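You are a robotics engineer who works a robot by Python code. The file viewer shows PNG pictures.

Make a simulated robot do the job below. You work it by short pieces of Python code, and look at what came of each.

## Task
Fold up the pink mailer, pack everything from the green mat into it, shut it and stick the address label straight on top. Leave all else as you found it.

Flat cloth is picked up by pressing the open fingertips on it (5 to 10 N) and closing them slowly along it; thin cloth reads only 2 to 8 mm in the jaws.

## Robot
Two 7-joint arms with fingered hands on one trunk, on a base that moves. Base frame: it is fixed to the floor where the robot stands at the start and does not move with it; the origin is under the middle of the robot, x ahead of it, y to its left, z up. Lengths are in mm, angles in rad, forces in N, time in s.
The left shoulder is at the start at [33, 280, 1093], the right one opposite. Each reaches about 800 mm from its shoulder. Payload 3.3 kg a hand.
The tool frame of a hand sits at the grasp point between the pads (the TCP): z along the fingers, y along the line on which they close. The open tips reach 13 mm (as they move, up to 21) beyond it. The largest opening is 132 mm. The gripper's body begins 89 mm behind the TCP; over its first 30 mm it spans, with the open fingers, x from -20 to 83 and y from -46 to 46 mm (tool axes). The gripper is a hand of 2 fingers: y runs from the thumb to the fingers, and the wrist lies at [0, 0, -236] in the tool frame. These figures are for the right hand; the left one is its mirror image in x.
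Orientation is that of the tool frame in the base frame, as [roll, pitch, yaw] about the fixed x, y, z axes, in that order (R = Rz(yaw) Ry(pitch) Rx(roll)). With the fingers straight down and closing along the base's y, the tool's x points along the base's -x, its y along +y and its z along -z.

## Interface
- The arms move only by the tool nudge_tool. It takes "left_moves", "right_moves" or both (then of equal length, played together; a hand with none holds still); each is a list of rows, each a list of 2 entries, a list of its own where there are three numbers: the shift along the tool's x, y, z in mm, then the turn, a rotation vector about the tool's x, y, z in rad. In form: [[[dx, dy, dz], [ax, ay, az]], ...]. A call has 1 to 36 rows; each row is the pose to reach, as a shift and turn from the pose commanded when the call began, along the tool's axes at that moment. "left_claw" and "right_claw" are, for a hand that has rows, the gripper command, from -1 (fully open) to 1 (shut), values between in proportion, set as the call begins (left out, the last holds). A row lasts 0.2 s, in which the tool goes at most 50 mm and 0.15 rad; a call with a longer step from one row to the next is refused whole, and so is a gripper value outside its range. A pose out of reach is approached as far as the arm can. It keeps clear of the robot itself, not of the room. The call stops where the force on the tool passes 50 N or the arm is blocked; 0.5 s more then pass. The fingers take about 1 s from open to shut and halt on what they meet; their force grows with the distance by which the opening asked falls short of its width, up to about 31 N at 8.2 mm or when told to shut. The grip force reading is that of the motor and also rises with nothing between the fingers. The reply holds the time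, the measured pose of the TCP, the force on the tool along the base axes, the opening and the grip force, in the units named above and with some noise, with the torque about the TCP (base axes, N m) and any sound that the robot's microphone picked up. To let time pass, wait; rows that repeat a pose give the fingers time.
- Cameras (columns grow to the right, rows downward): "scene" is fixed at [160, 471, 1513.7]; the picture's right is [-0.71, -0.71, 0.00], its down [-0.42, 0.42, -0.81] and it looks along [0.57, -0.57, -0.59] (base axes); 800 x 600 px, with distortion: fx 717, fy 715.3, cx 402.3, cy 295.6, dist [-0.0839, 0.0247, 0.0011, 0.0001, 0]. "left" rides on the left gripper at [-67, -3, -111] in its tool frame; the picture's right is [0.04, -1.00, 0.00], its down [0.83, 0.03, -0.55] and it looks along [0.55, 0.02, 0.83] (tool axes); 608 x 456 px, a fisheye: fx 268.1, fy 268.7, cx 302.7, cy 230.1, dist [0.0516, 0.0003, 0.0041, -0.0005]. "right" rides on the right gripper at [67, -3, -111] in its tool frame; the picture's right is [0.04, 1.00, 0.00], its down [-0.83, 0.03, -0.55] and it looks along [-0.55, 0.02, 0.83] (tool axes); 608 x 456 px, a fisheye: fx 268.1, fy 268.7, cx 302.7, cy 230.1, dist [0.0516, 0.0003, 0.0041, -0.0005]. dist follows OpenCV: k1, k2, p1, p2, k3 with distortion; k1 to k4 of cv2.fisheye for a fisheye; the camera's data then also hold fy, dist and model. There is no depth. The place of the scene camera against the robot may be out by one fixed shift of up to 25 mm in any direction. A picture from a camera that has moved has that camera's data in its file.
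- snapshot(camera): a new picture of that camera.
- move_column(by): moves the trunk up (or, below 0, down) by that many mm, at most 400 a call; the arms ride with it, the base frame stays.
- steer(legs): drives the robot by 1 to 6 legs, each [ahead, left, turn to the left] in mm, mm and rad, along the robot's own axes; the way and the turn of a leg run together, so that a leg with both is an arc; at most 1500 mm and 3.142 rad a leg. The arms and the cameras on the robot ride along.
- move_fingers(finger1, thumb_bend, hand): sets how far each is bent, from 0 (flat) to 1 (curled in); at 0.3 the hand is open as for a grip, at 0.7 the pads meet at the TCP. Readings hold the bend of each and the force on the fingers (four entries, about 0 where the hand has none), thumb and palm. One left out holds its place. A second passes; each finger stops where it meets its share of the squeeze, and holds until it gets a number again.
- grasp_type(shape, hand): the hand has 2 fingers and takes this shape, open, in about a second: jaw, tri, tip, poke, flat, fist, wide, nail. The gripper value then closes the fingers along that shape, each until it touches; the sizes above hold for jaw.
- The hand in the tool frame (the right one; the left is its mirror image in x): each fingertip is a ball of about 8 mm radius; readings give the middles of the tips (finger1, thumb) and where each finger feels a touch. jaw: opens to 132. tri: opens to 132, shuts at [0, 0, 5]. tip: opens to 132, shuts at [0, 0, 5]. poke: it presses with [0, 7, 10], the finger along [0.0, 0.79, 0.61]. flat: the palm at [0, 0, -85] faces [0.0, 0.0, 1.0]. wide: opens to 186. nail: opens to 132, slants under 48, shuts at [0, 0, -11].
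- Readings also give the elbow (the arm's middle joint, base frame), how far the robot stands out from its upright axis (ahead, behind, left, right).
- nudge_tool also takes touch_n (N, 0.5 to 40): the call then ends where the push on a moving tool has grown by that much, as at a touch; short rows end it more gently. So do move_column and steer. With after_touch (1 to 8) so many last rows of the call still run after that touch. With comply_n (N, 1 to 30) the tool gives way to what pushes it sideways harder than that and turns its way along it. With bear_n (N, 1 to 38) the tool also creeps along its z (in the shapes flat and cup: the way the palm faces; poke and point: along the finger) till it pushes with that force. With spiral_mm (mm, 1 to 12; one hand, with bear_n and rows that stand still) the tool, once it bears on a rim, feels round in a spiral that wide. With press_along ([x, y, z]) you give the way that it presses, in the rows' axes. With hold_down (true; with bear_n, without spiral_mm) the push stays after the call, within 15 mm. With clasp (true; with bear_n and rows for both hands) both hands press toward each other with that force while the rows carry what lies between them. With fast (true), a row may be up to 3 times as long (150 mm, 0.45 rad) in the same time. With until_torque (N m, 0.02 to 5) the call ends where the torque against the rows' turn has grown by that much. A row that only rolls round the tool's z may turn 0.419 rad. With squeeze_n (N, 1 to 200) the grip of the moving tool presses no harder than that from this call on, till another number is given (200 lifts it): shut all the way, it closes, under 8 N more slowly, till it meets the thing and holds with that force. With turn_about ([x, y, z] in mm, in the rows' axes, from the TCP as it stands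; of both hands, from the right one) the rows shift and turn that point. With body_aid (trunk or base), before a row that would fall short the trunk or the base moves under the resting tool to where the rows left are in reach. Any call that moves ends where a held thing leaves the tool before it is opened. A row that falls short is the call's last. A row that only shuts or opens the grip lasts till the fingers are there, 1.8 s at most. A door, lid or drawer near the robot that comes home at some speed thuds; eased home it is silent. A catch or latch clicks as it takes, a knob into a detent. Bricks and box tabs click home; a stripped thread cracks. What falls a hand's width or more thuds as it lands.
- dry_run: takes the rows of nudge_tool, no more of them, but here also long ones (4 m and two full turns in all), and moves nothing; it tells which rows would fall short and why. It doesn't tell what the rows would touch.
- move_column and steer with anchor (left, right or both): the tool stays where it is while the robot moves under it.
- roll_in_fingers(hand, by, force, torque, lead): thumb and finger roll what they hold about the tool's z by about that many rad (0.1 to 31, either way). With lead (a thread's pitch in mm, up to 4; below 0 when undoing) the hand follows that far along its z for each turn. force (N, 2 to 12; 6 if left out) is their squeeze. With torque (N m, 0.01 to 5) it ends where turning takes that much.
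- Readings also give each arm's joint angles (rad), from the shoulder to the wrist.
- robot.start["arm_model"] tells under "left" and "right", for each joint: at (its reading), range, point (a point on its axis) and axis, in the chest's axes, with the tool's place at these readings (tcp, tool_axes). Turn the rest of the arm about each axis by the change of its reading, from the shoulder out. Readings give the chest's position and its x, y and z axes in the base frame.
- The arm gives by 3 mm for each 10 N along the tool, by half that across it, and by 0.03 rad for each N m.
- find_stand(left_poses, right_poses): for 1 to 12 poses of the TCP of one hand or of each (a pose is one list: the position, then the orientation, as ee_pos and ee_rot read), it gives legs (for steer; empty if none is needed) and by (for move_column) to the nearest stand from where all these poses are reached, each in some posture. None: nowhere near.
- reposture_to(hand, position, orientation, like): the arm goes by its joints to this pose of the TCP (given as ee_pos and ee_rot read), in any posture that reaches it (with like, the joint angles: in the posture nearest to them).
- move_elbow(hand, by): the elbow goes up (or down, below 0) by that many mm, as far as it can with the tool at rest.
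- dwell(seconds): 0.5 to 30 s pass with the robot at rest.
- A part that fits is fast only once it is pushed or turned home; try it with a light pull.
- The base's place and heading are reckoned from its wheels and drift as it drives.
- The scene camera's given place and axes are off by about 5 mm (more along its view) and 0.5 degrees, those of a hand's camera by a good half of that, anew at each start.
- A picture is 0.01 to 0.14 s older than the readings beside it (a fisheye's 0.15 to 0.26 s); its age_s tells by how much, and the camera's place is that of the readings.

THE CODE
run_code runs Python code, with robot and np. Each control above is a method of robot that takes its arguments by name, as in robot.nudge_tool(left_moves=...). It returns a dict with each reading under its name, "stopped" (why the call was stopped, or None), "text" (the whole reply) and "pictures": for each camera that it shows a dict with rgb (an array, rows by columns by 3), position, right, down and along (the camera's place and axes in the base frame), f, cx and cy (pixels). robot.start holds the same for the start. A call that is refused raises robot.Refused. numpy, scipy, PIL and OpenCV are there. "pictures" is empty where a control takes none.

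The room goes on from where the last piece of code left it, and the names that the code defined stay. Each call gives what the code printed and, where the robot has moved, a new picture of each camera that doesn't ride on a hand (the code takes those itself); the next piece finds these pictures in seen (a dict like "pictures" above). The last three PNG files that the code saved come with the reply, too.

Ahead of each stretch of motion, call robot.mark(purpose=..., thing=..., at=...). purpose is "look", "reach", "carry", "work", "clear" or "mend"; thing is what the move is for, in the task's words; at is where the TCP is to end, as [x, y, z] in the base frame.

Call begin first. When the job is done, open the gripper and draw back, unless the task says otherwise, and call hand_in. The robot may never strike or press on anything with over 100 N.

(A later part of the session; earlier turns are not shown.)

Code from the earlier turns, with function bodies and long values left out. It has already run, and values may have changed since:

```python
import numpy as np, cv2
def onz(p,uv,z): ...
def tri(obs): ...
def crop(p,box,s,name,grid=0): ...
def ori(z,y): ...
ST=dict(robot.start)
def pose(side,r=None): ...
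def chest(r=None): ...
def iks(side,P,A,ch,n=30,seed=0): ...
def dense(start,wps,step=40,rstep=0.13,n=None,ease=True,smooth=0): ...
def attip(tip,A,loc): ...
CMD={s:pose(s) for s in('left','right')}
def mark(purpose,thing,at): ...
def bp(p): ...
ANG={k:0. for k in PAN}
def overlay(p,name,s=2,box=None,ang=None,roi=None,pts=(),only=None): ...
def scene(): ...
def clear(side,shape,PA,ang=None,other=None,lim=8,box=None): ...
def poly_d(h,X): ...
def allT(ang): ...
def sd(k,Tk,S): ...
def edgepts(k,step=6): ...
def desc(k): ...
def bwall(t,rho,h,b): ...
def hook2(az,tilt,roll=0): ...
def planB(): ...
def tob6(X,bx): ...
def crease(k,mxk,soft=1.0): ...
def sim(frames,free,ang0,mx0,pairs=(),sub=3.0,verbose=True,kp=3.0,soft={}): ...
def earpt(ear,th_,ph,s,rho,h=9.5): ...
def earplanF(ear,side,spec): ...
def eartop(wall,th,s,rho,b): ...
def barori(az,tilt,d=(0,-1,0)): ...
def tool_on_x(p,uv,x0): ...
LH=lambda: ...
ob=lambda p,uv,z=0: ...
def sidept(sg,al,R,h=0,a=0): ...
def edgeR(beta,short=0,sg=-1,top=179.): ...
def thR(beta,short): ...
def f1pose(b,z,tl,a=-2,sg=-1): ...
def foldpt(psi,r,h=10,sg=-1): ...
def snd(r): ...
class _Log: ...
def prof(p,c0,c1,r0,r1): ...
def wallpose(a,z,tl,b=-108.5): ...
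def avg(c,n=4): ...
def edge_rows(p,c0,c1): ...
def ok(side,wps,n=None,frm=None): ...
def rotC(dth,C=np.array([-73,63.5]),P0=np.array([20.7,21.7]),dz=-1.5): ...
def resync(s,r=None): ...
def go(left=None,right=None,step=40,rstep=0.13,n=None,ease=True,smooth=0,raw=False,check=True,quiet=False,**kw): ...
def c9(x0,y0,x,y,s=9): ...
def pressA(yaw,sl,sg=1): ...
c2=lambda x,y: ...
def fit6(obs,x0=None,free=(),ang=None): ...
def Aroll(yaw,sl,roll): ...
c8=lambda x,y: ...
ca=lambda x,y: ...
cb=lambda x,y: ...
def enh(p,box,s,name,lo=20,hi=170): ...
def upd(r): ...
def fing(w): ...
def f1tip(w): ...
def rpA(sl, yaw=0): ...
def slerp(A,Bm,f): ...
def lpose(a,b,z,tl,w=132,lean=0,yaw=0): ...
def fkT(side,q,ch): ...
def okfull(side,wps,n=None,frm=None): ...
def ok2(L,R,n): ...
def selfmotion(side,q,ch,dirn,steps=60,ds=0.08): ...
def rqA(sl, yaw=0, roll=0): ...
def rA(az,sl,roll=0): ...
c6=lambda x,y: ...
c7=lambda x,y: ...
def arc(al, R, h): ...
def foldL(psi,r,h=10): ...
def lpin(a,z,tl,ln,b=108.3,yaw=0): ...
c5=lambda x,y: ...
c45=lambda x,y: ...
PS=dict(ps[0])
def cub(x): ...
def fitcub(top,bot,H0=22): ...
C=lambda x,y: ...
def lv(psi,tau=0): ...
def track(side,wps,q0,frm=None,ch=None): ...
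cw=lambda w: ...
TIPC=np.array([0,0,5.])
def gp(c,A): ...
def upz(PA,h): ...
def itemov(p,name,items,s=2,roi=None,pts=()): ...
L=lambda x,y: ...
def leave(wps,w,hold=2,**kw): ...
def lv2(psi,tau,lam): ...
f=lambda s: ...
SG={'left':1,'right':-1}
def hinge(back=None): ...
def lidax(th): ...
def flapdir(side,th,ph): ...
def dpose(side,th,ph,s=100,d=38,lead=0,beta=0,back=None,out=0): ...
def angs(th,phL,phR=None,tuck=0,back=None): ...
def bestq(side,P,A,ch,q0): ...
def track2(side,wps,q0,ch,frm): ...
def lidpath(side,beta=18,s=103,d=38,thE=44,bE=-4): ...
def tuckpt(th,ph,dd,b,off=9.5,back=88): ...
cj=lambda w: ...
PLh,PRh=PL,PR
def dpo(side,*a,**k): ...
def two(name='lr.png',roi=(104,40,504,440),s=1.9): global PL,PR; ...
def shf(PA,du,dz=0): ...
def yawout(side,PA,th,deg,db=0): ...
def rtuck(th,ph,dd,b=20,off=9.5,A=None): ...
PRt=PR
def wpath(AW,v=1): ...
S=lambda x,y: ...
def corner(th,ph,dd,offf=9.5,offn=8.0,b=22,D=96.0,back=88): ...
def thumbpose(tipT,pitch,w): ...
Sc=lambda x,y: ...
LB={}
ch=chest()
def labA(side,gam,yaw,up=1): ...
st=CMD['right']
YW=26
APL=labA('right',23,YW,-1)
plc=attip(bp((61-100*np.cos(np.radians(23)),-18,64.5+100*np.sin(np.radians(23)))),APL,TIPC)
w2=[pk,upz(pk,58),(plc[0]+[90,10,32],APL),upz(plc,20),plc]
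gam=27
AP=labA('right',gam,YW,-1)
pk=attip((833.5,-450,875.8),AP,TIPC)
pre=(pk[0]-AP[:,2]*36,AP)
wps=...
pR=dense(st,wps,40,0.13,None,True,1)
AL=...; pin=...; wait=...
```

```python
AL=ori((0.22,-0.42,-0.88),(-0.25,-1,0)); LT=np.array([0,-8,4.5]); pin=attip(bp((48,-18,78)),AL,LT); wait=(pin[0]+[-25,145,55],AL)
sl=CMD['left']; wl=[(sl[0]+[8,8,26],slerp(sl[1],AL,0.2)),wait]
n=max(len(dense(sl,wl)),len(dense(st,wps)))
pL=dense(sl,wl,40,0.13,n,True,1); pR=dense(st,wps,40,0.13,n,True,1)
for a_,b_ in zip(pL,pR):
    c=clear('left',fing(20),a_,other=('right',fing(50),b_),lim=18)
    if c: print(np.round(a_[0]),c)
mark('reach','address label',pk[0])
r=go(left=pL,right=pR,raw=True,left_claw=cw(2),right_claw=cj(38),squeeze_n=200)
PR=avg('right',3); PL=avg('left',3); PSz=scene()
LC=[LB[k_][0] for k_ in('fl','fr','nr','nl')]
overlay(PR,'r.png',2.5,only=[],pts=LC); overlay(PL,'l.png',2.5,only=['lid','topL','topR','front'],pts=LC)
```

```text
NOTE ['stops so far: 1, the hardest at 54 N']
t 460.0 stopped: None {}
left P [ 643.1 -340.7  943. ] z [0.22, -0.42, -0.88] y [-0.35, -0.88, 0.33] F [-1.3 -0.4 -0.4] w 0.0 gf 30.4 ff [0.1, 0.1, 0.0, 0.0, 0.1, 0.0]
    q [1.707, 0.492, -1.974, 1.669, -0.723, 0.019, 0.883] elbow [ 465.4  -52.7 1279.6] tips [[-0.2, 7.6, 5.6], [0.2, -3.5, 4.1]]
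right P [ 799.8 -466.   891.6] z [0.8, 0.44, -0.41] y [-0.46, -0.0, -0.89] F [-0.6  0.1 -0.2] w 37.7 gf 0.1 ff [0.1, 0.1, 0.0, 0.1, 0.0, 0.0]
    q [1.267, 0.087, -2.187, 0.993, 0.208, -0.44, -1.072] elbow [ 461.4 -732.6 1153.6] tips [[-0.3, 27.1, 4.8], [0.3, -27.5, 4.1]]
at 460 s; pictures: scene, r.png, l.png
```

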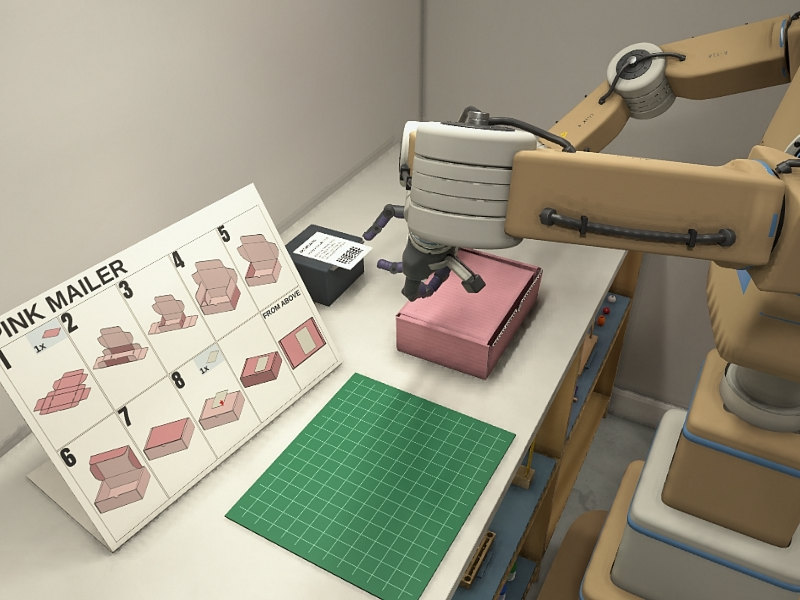

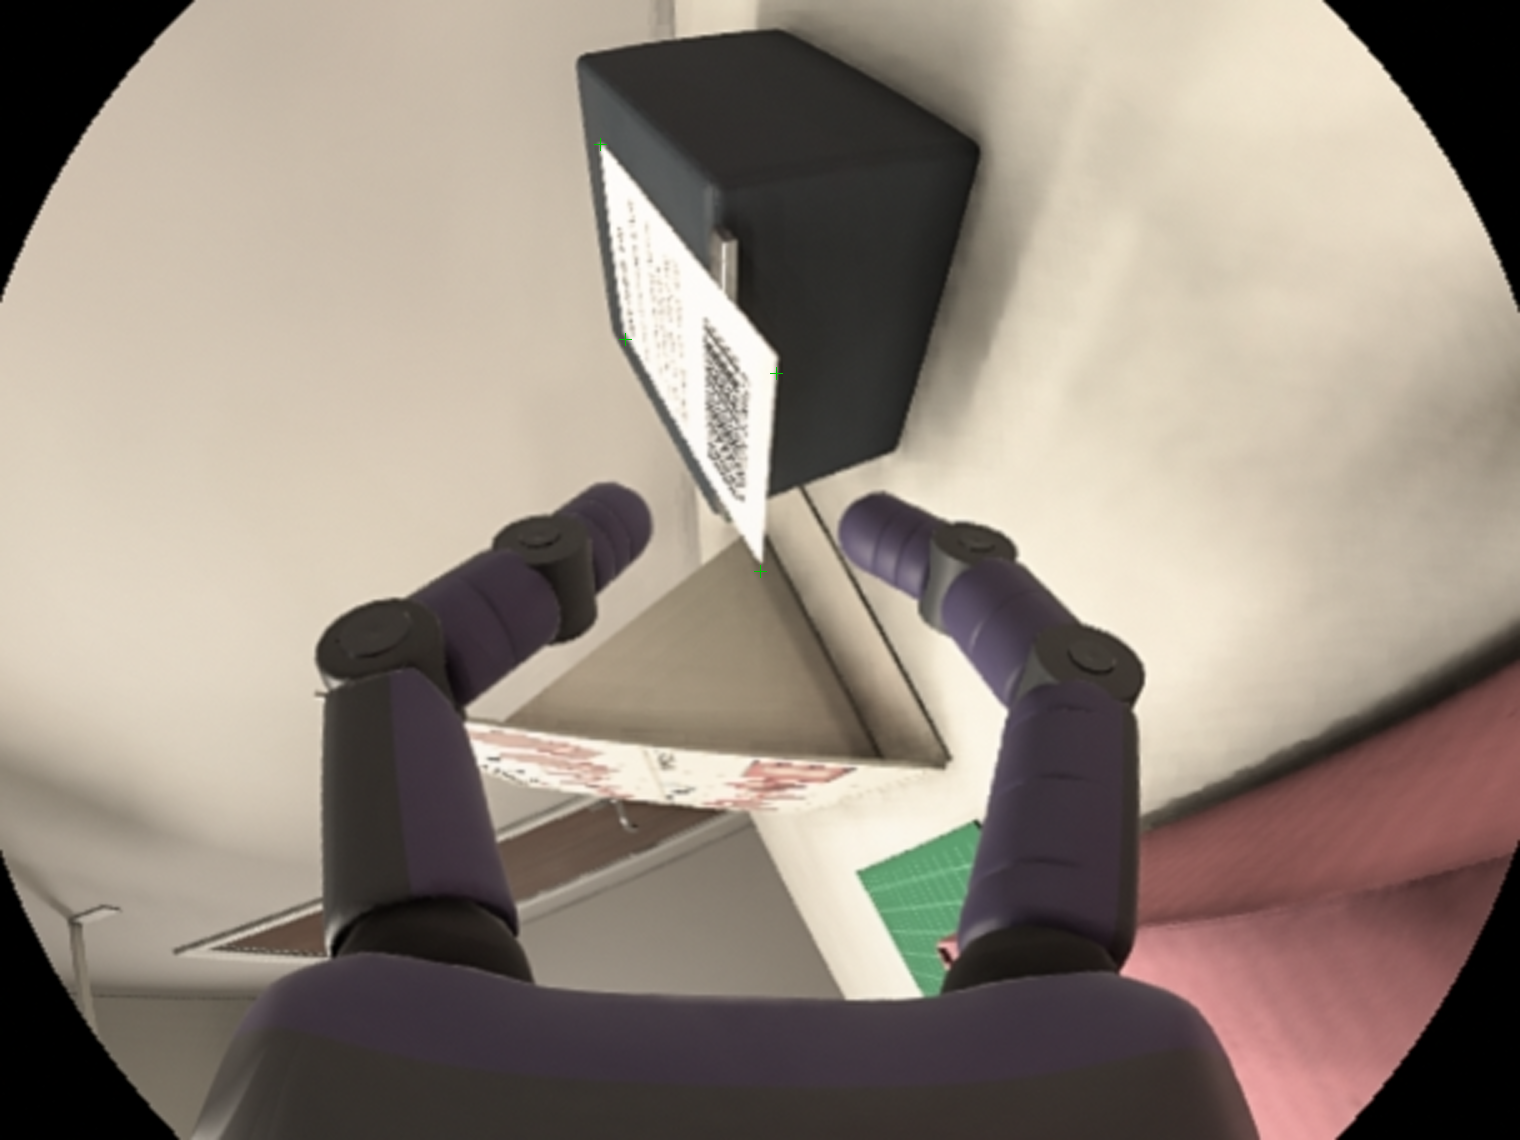

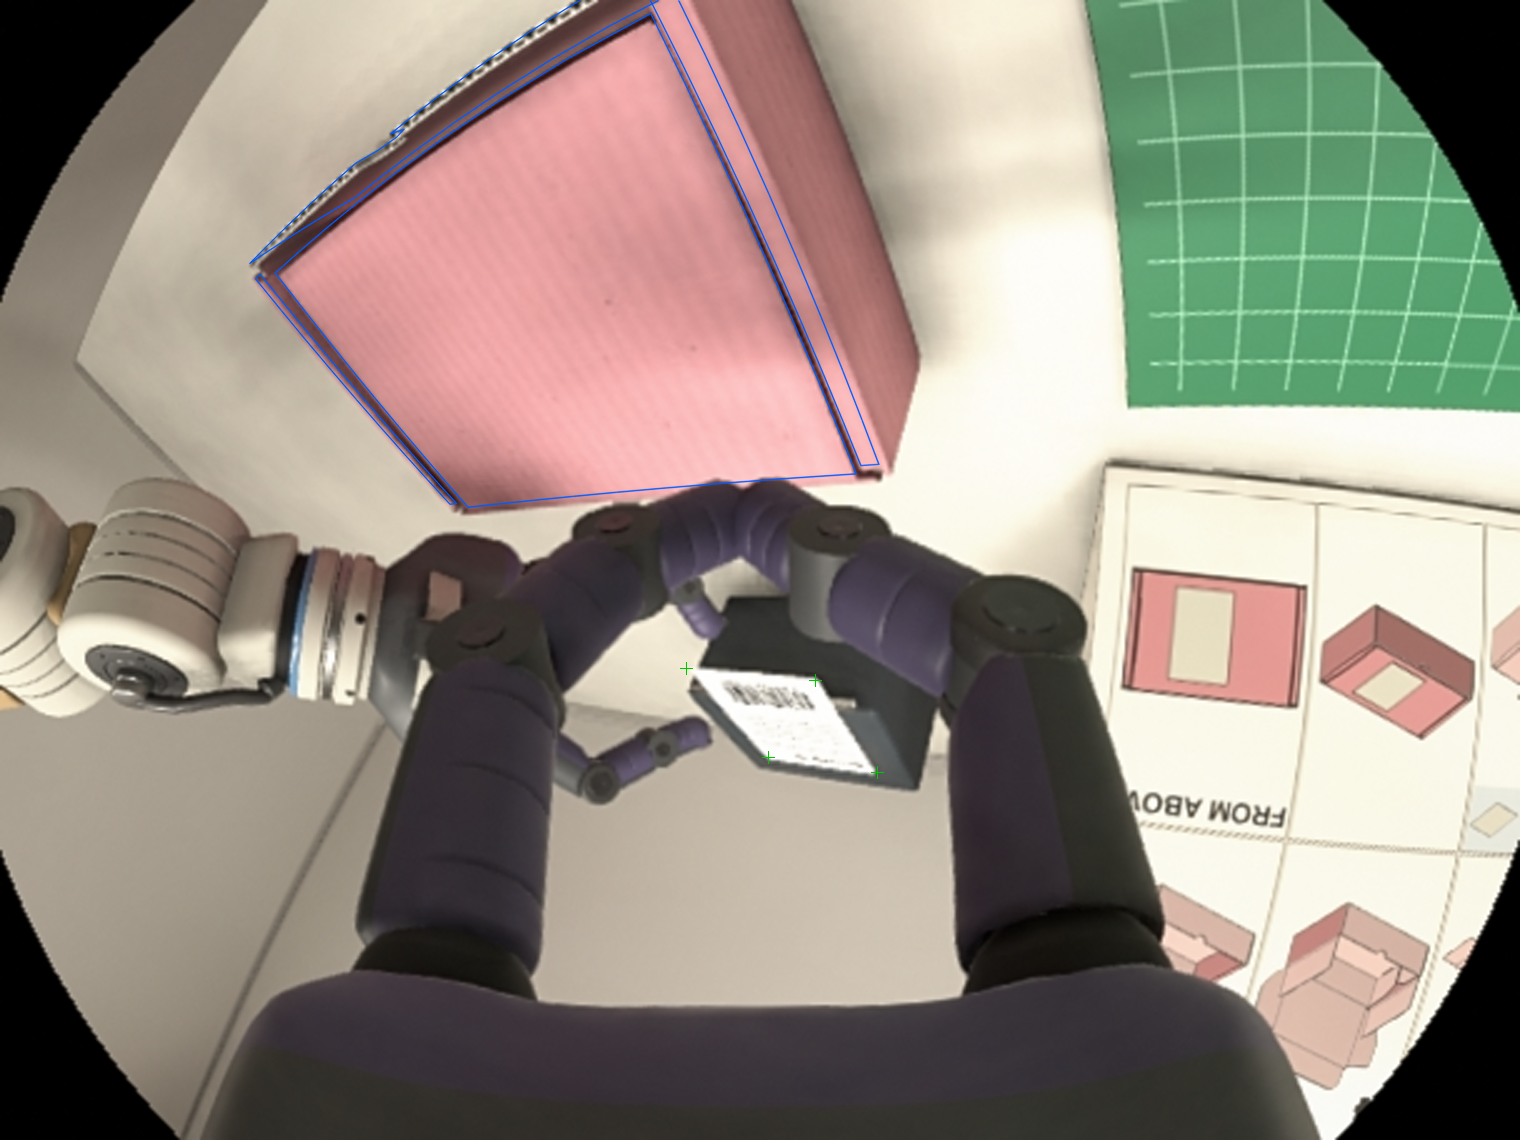

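```python
print('nr',tri([(PR,L(779,356)),(PRh,L(415,472)),(PRt,L(298,60))]),tri([(PR,L(779,356)),(PS,Sc(1034,374))]))
print('nl',tri([(PR,L(761,563)),(PRt,L(358,218))]),tri([(PR,L(761,563)),(PS,Sc(803,601))]))
print('fr',tri([(PR,L(600,143)),(PRh,L(226,487)),(PRt,L(122,107))]))
print('bar',tri([(PR,L(737,238)),(PRt,c9(20,0,630,130,8))]))
for z in(874.5,876,877.5): print(z,[np.round(np.ravel(onz(PR,L(*p),z)),1).tolist() for p in[(779,356),(761,563),(600,143)]])
```

```text
nr (array([ 821.8, -487.4,  874.3]), [1.8, 2.1, 1.4]) (array([ 821.1, -490.5,  875.1]), [0.3, 0.3])
nl (array([ 823.9, -411.5,  873.5]), [0.1, 0.1]) (array([ 821.2, -415.2,  874. ]), [0.9, 0.9])
fr (array([ 933. , -487.6,  875.5]), [0.8, 1.6, 1.5])
bar (array([ 850. , -497.8,  870.1]), [0.7, 0.7])
874.5 [[822.6, -489.1, 874.5], [822.1, -414.8, 874.5], [939.1, -485.6, 874.5]]
876 [[820.1, -491.7, 876.0], [819.6, -419.5, 876.0], [933.1, -488.2, 876.0]]
877.5 [[817.6, -494.2, 877.5], [817.1, -424.3, 877.5], [927.1, -490.8, 877.5]]
at 460 s; pictures: none, as the robot has not moved
```

```python
resync('right')
pk=attip((834,-451.5,874.8),AP,(0,0,4.5))
r=go(right=[pk],n=3,right_claw=cj(24),squeeze_n=200)
PR=avg('right',2); crop(PR,(190,20,430,280),5,'r0.png')
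print(pose('right')[0]-pk[0])
```

```text
NOTE ['stops so far: 1, the hardest at 54 N']
t 461.8 stopped: None {}
right P [ 831.  -456.1  877.7] z [0.8, 0.44, -0.4] y [-0.45, 0.0, -0.89] F [-1.5 -0.2  0.6] w 25.7 gf 0.0 ff [0.1, 0.1, 0.0, 0.0, 0.1, 0.0]
    q [1.154, -0.08, -2.171, 0.562, 0.19, -0.215, -1.035] elbow [ 451.7 -683.3 1124.6] tips [[0.2, 20.4, 5.1], [-0.9, -21.3, 4.1]]
[ 0.6 -2.7  1.1]
at 462 s; pictures: scene, r0.png
```

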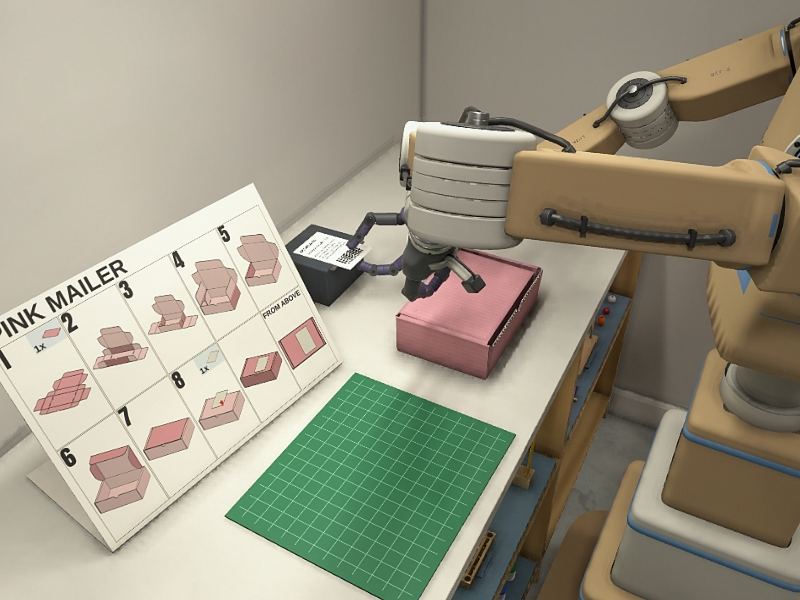

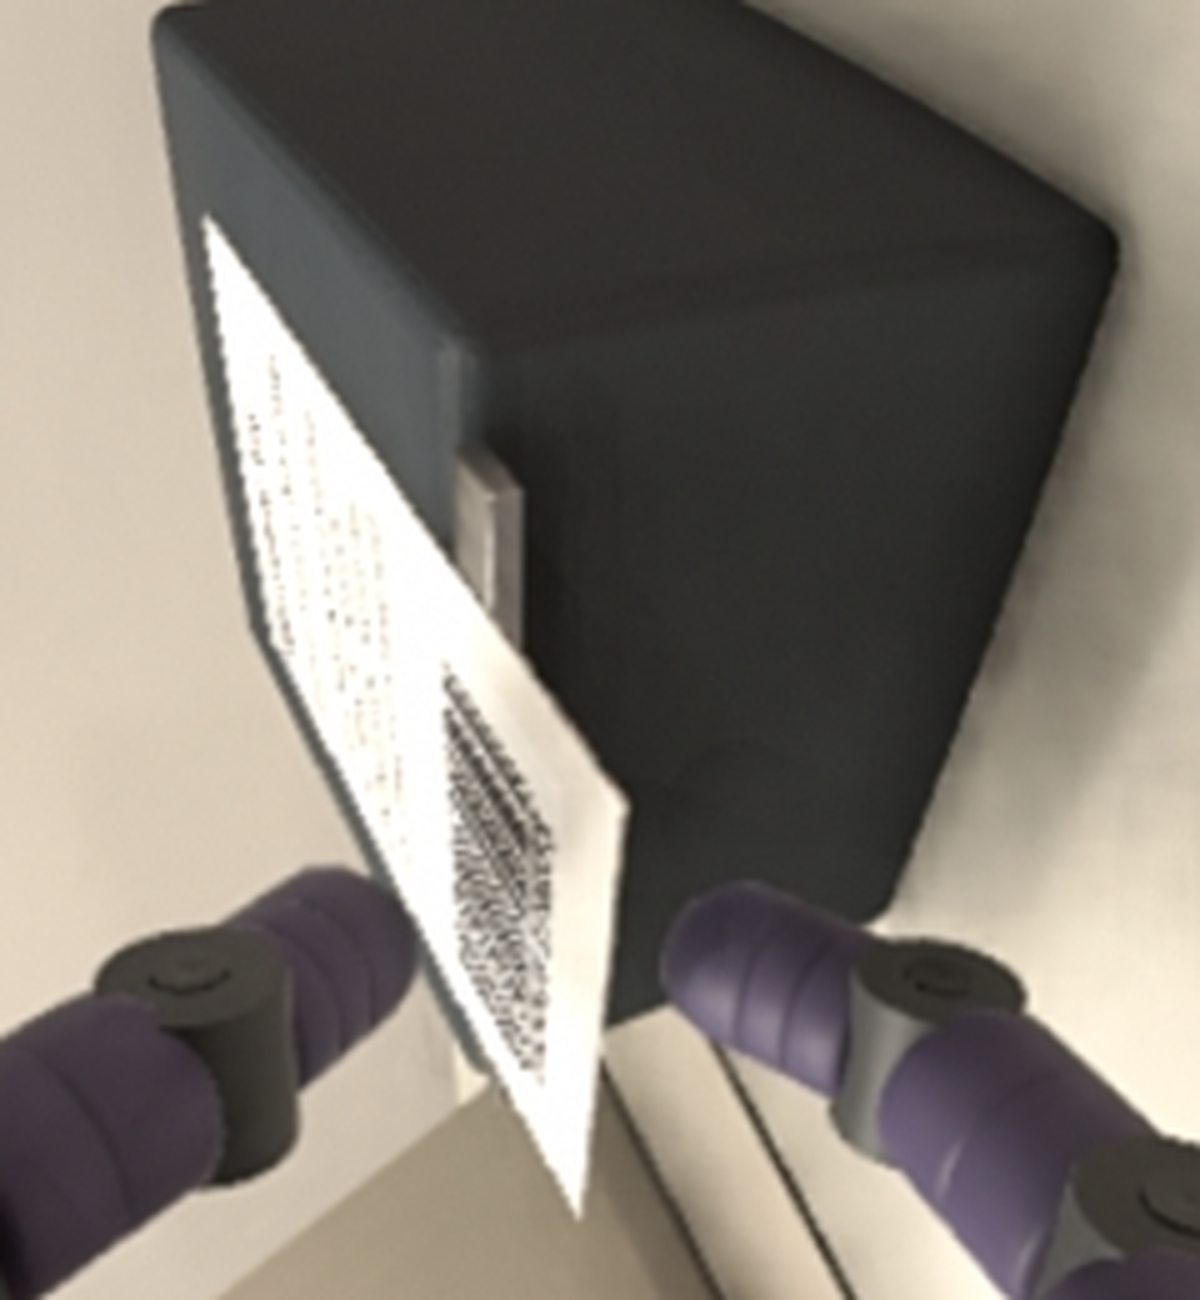

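```python
r=go(right=[(CMD['right'][0]+[0,2,-0.5],AP)],n=1,right_claw=1,squeeze_n=10)
r=upd(robot.dwell(seconds=0.5)) if r['right_grip_width']>3 else r
PR=avg('right',2); PL=avg('left',2); crop(PR,(190,20,430,280),5,'r0.png'); crop(PL,(230,220,400,330),8,'l0.png')
```

```text
NOTE ['stops so far: 1, the hardest at 54 N']
t 462.4 stopped: None {}
right P [ 830.8 -452.8  879.2] z [0.8, 0.44, -0.4] y [-0.45, 0.0, -0.89] F [ 0.7 -1.2 -0.1] w 14.6 gf 0.0 ff [0.0, 0.0, 0.1, 0.1, 0.1, 0.1]
    q [1.154, -0.086, -2.169, 0.555, 0.187, -0.215, -1.035] elbow [ 448.3 -678.5 1126.5] tips [[-0.1, 14.9, 5.5], [-0.1, -14.7, 4.0]]
at 463 s; pictures: scene, r0.png, l0.png
```

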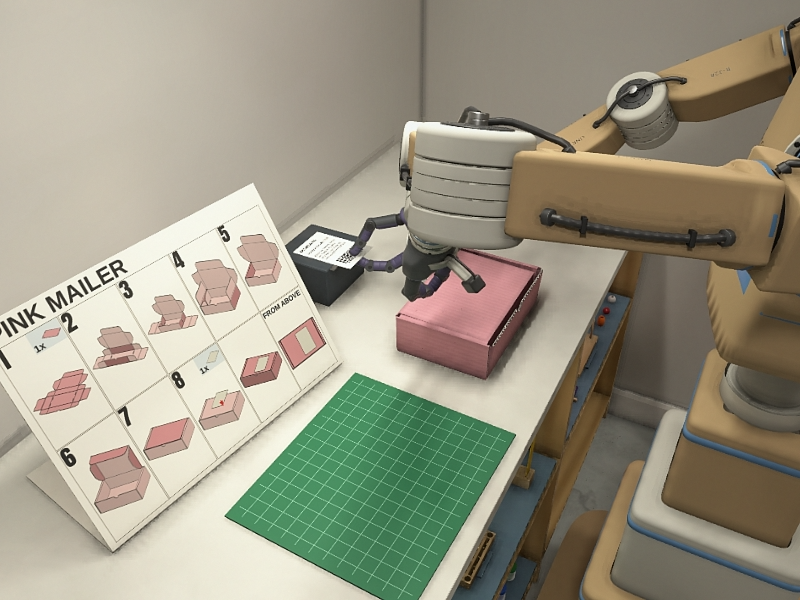

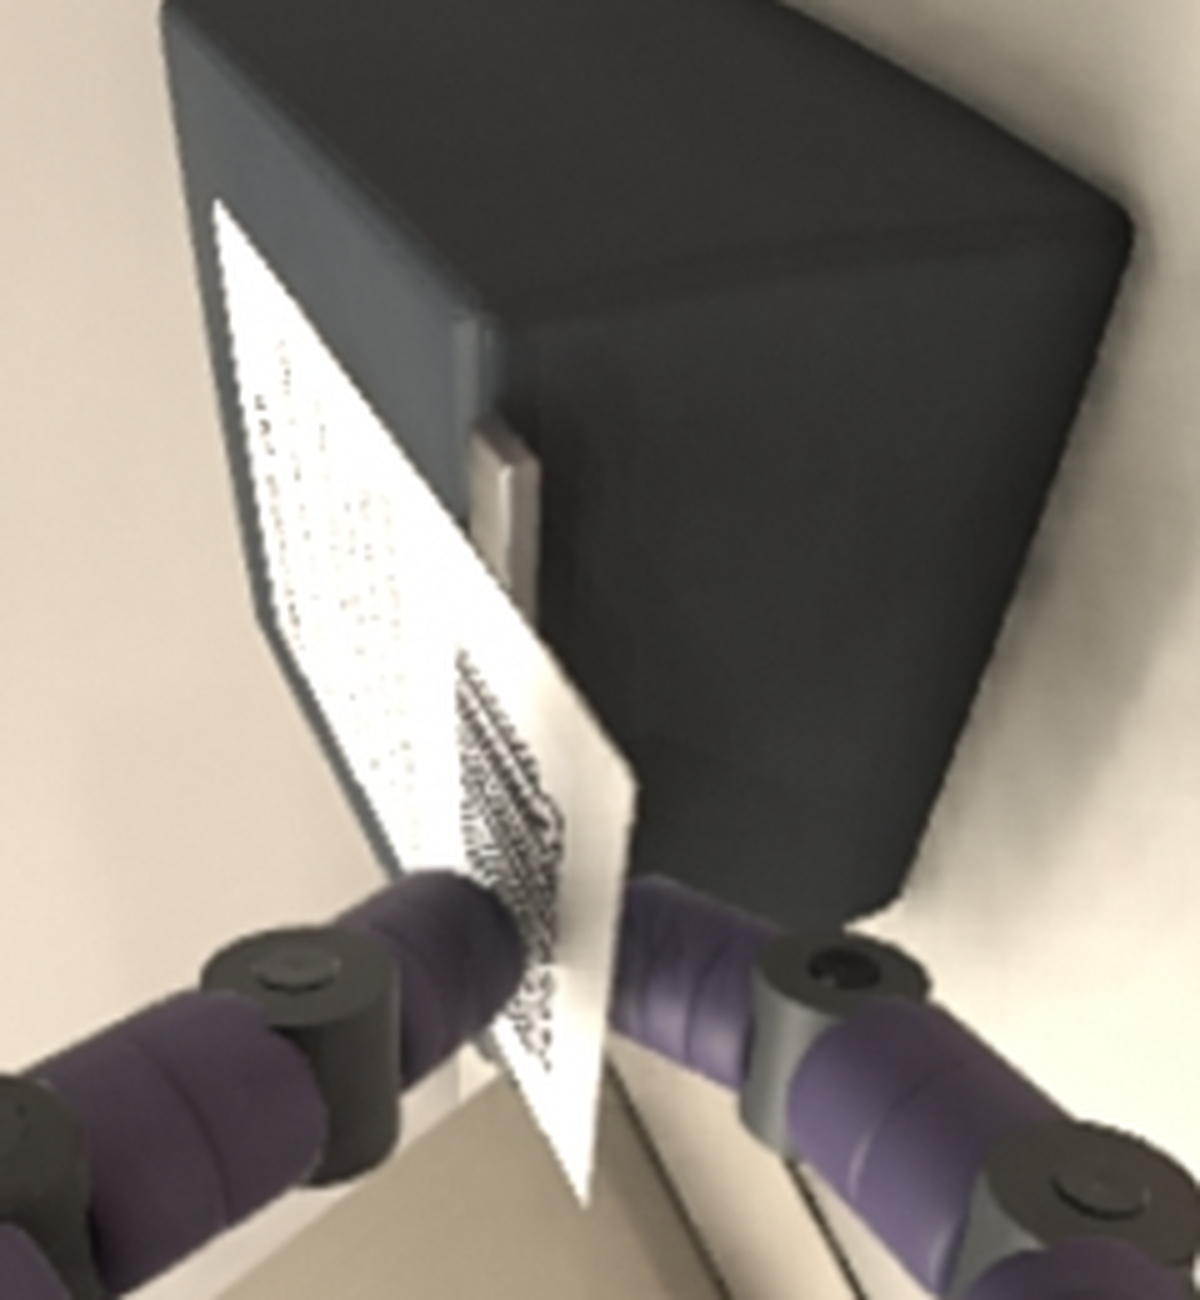

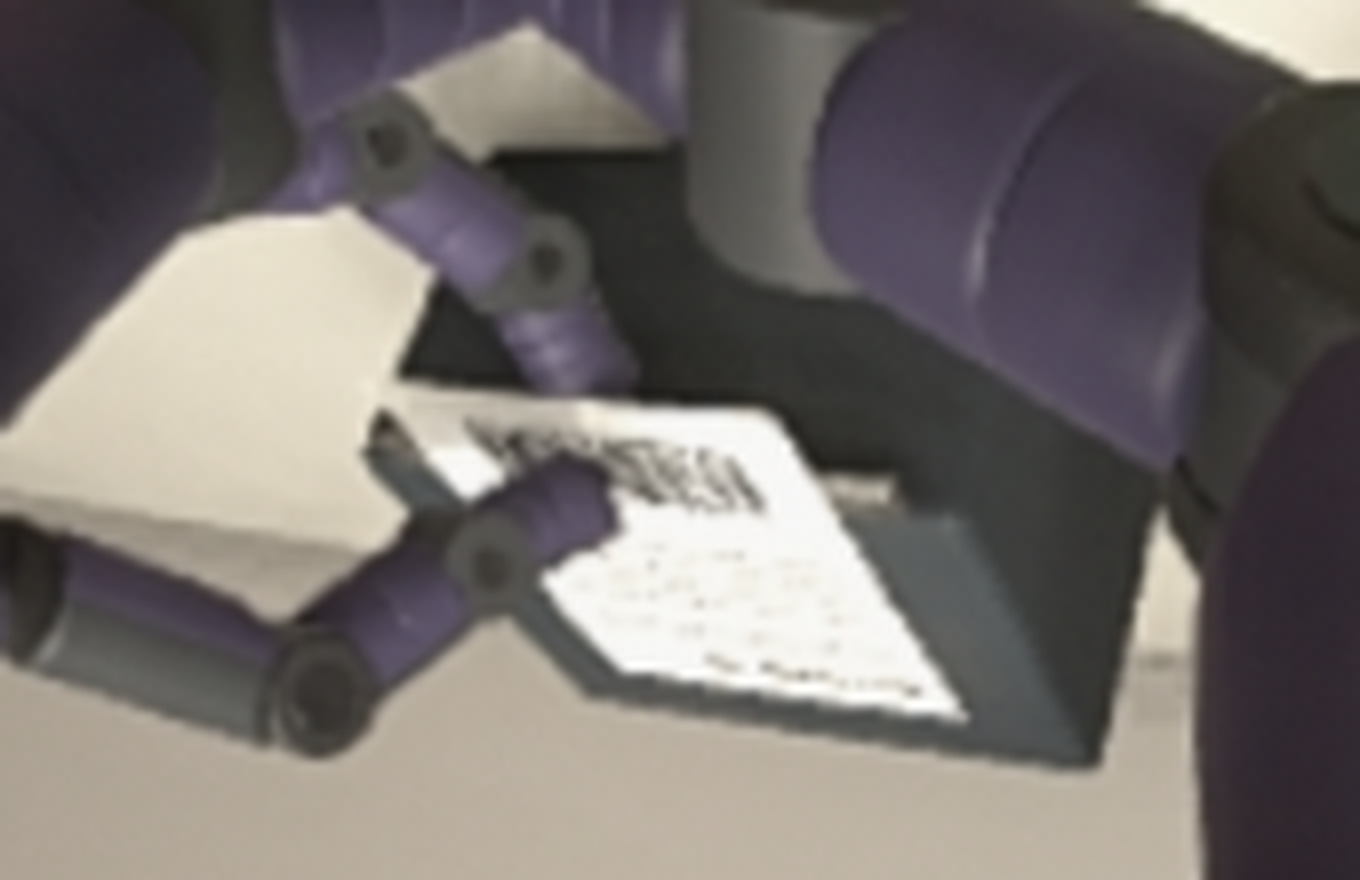

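```python
r=go(right=[CMD['right']],n=1,right_claw=1,squeeze_n=10)
PR=avg('right',2); PL=avg('left',2); crop(PR,(190,20,430,280),5,'r0.png'); crop(PL,(230,220,400,330),8,'l0.png')
```

```text
NOTE ['stops so far: 1, the hardest at 54 N']
t 463.6 stopped: None {}
right P [ 831.8 -454.5  879.3] z [0.8, 0.44, -0.4] y [-0.45, 0.0, -0.89] F [0.9 1.1 1.9] w 0.0 gf 9.9 ff [4.8, 0.0, 0.0, 0.1, 8.4, 0.0]
    q [1.154, -0.087, -2.169, 0.553, 0.187, -0.213, -1.035] elbow [ 448.3 -678.5 1126.5] tips [[0.3, 6.1, 3.5], [0.5, -7.2, 4.8]]
at 464 s; pictures: scene, r0.png, l0.png
```

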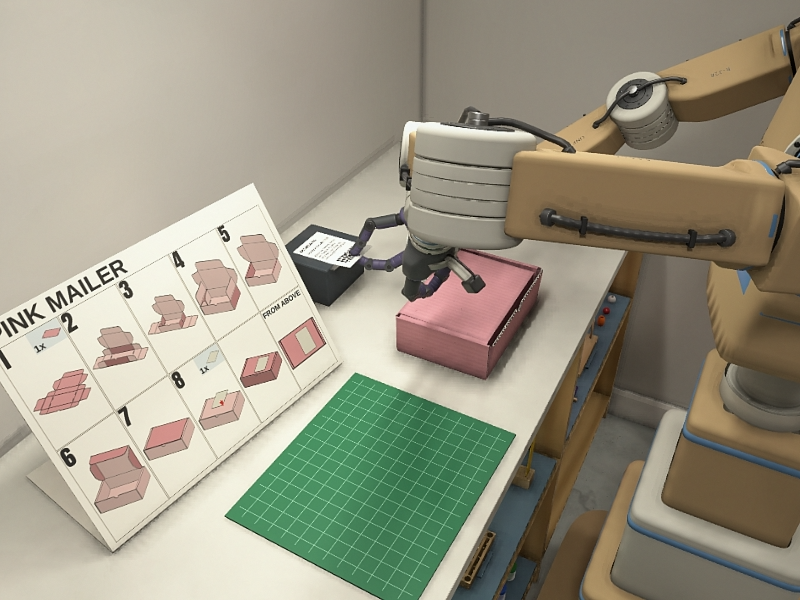

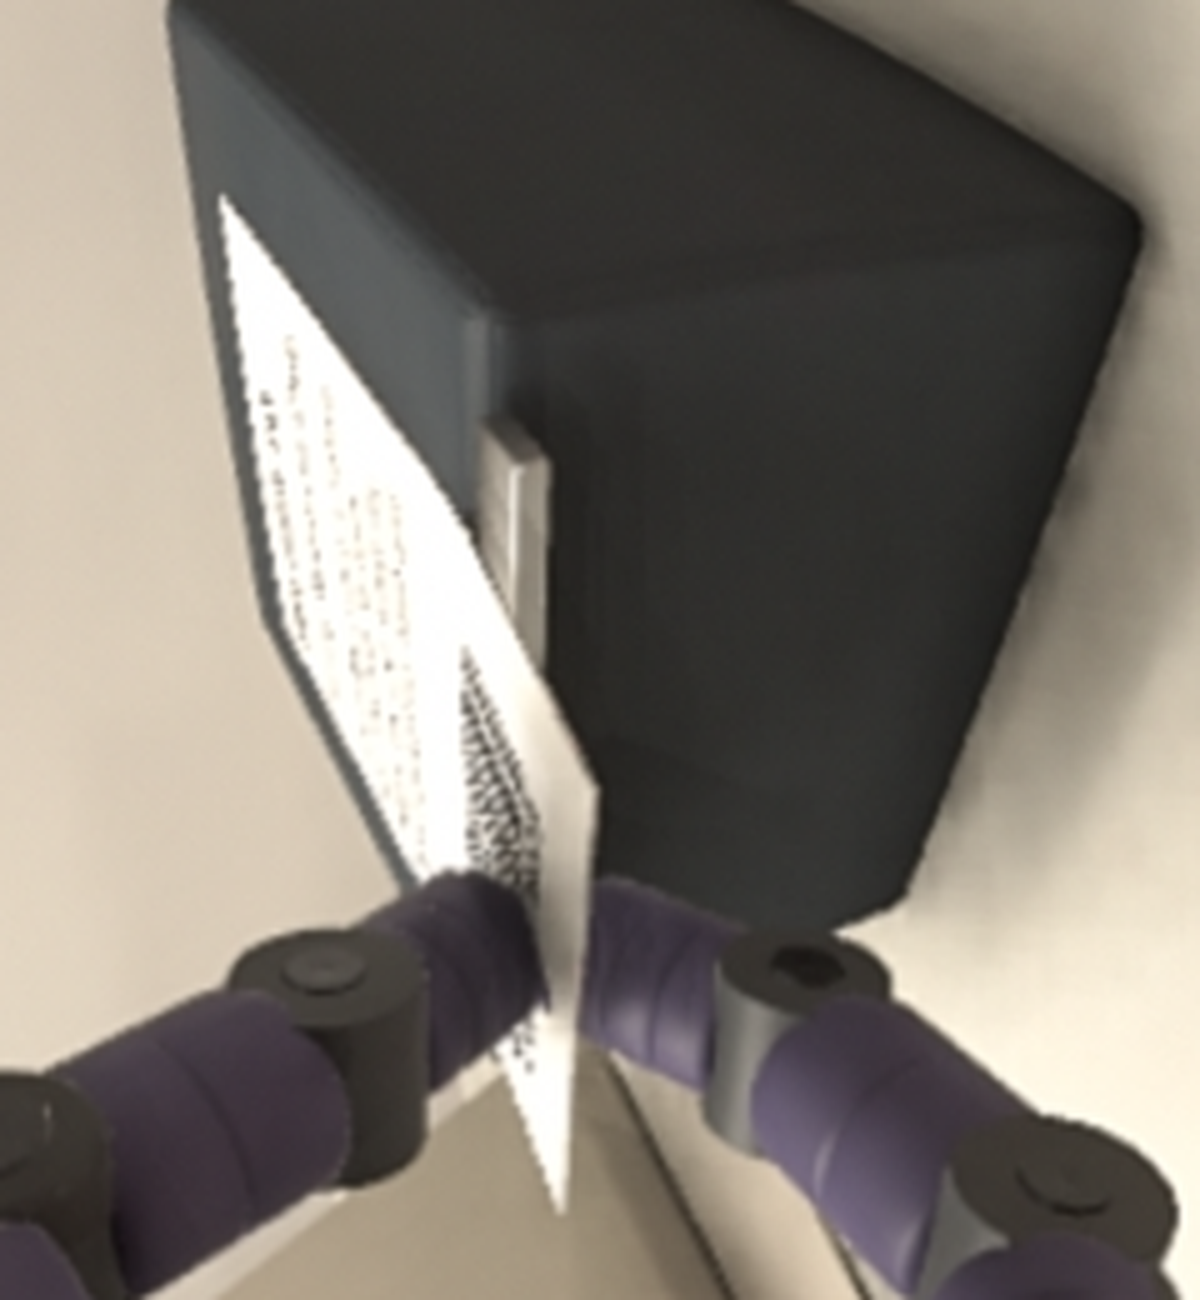

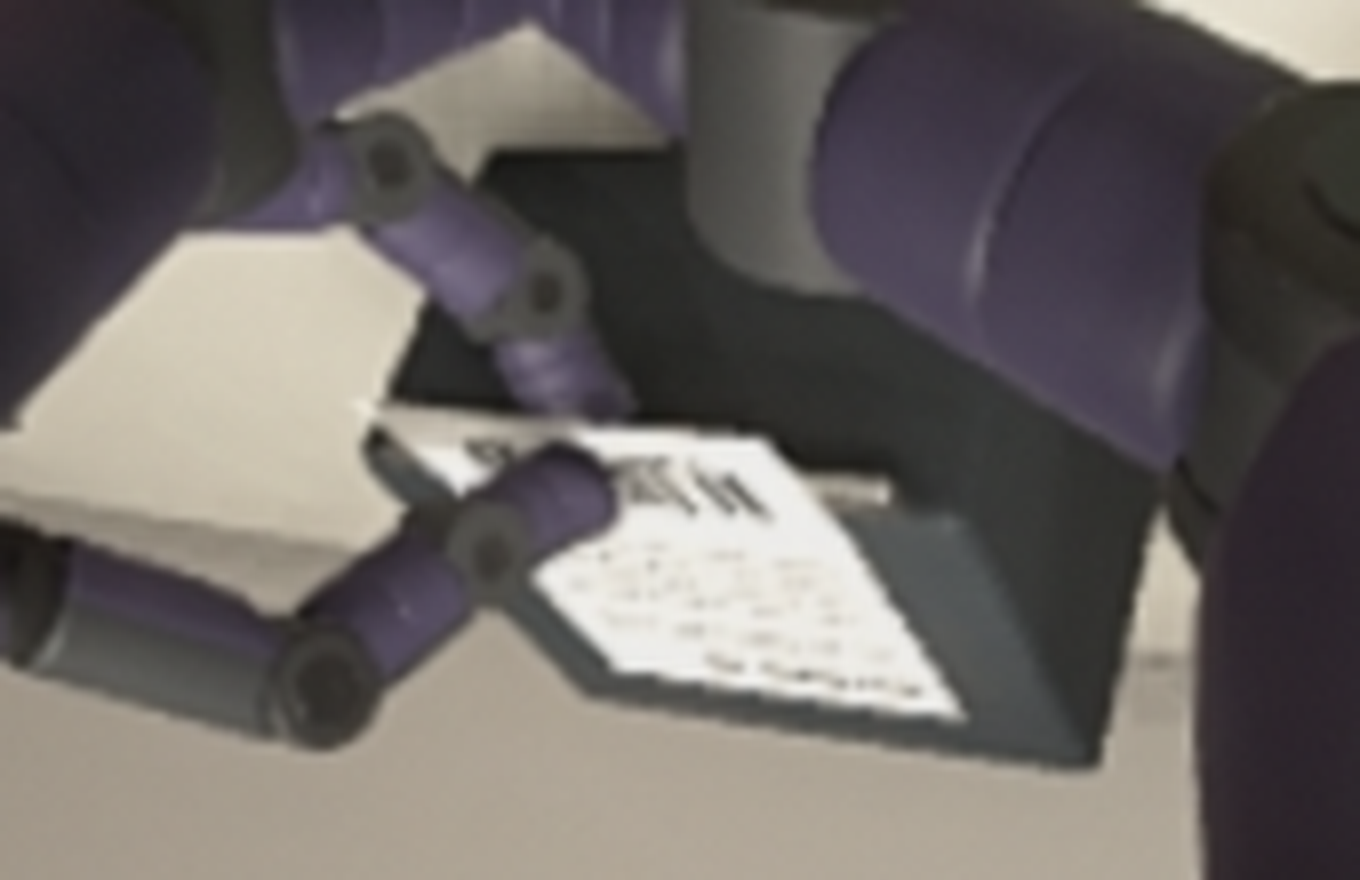

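```python
p0=CMD['right']; mark('carry','address label',plc[0])
pe=[(p0[0]+[3,0,14],AP),(p0[0]+[9,0,33],AP)]
r=go(right=pe,n=3,touch_n=6,squeeze_n=14)
PR=avg('right',2); PL=avg('left',2); crop(PR,(190,0,430,280),4.5,'r0.png'); crop(PL,(230,220,400,330),8,'l0.png')
```

```text
NOTE ['stops so far: 1, the hardest at 54 N']
t 465.8 stopped: None {}
right P [ 839.7 -454.4  911.7] z [0.8, 0.44, -0.4] y [-0.45, 0.0, -0.89] F [ 0.2 -0.3 -0.7] w 0.0 gf 6.4 ff [5.5, 0.0, 0.0, 0.0, 4.8, 0.1]
    q [1.253, -0.031, -2.138, 0.702, 0.127, -0.262, -1.031] elbow [ 462.7 -696.9 1151. ] tips [[0.3, 6.1, 3.5], [0.5, -7.2, 4.8]]
at 466 s; pictures: scene, r0.png, l0.png
```

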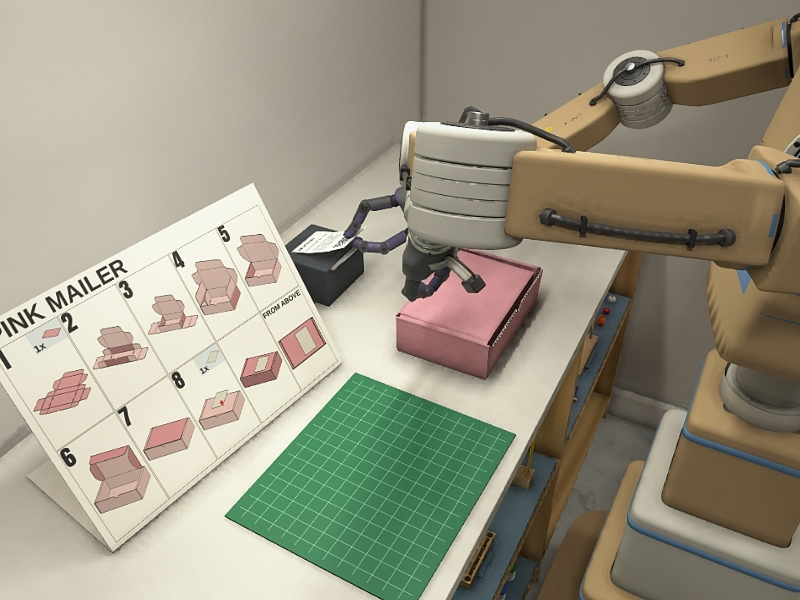

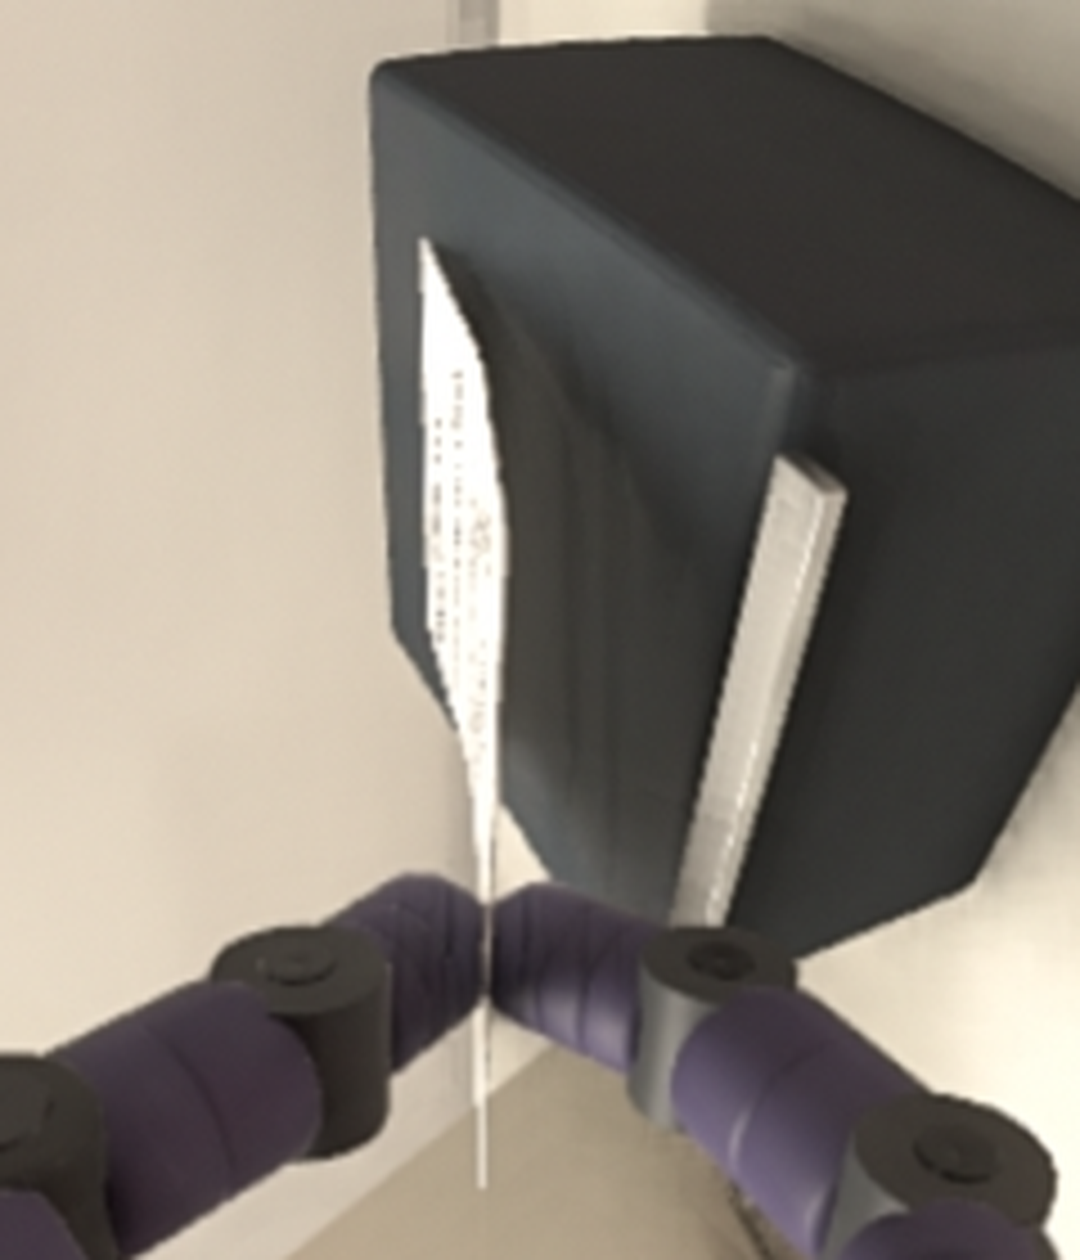

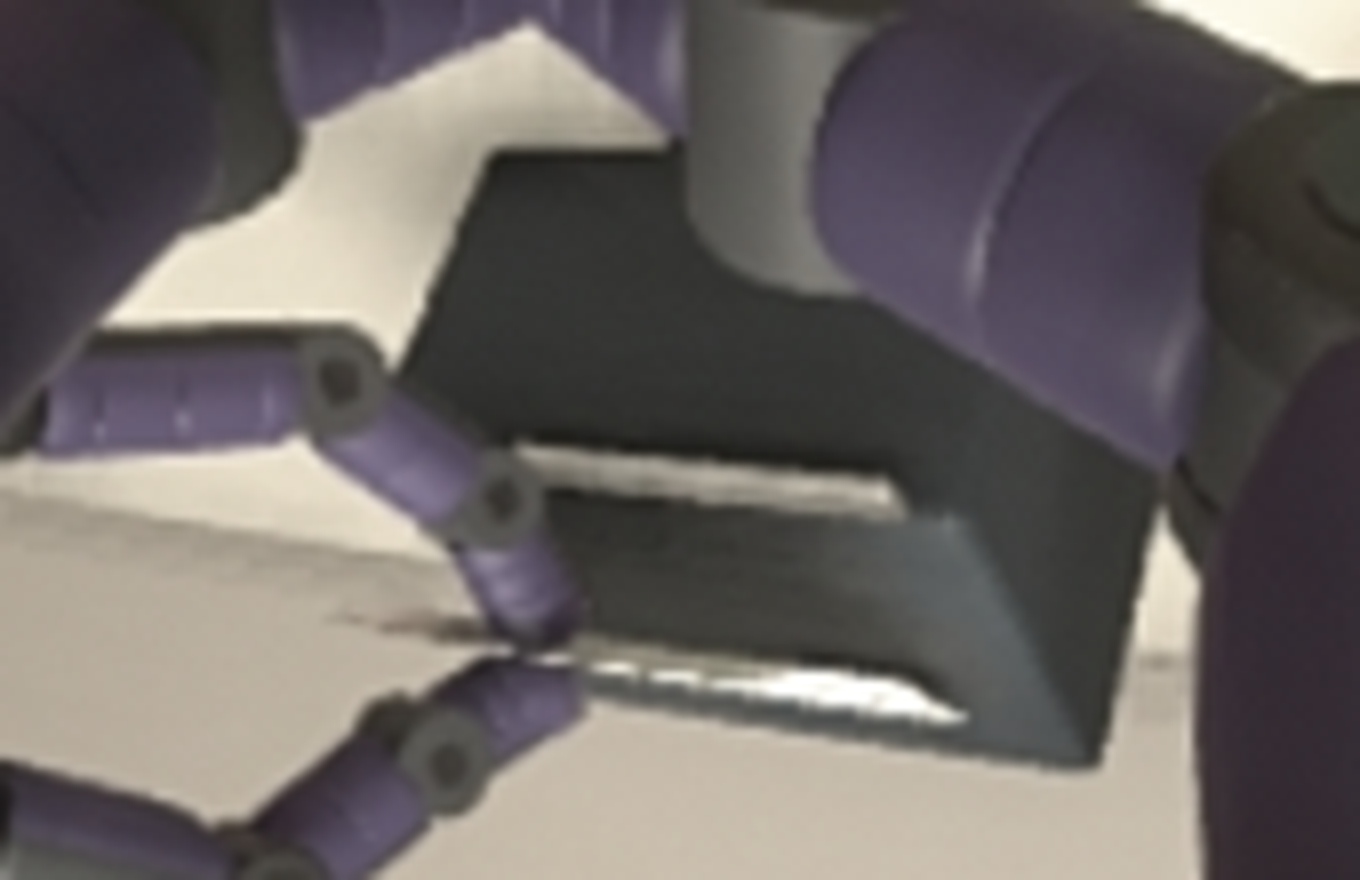

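```python
pe=[(p0[0]+[15,0,52],AP),(p0[0]+[14,0,78],AP)]
r=go(right=pe,n=3,touch_n=5,right_claw=1,squeeze_n=16)
PR=avg('right',2); PL=avg('left',2); PSz=scene(); crop(PR,(190,0,430,280),4.5,'r0.png'); crop(PSz,(270,170,420,320),7,'s.png')
```

```text
NOTE ['stops so far: 1, the hardest at 54 N']
t 468.1 stopped: None {}
right P [ 842.2 -453.8  956.3] z [0.8, 0.44, -0.4] y [-0.45, 0.0, -0.89] F [ 0.3 -0.6 -0.1] w 0.0 gf 7.1 ff [5.5, 0.0, 0.1, 0.0, 5.1, 0.1]
    q [1.379, 0.045, -2.094, 0.908, 0.044, -0.339, -1.019] elbow [ 475.5 -718.9 1186.9] tips [[0.3, 6.8, 4.7], [0.5, -7.2, 4.8]]
at 468 s; pictures: scene, r0.png, s.png
```

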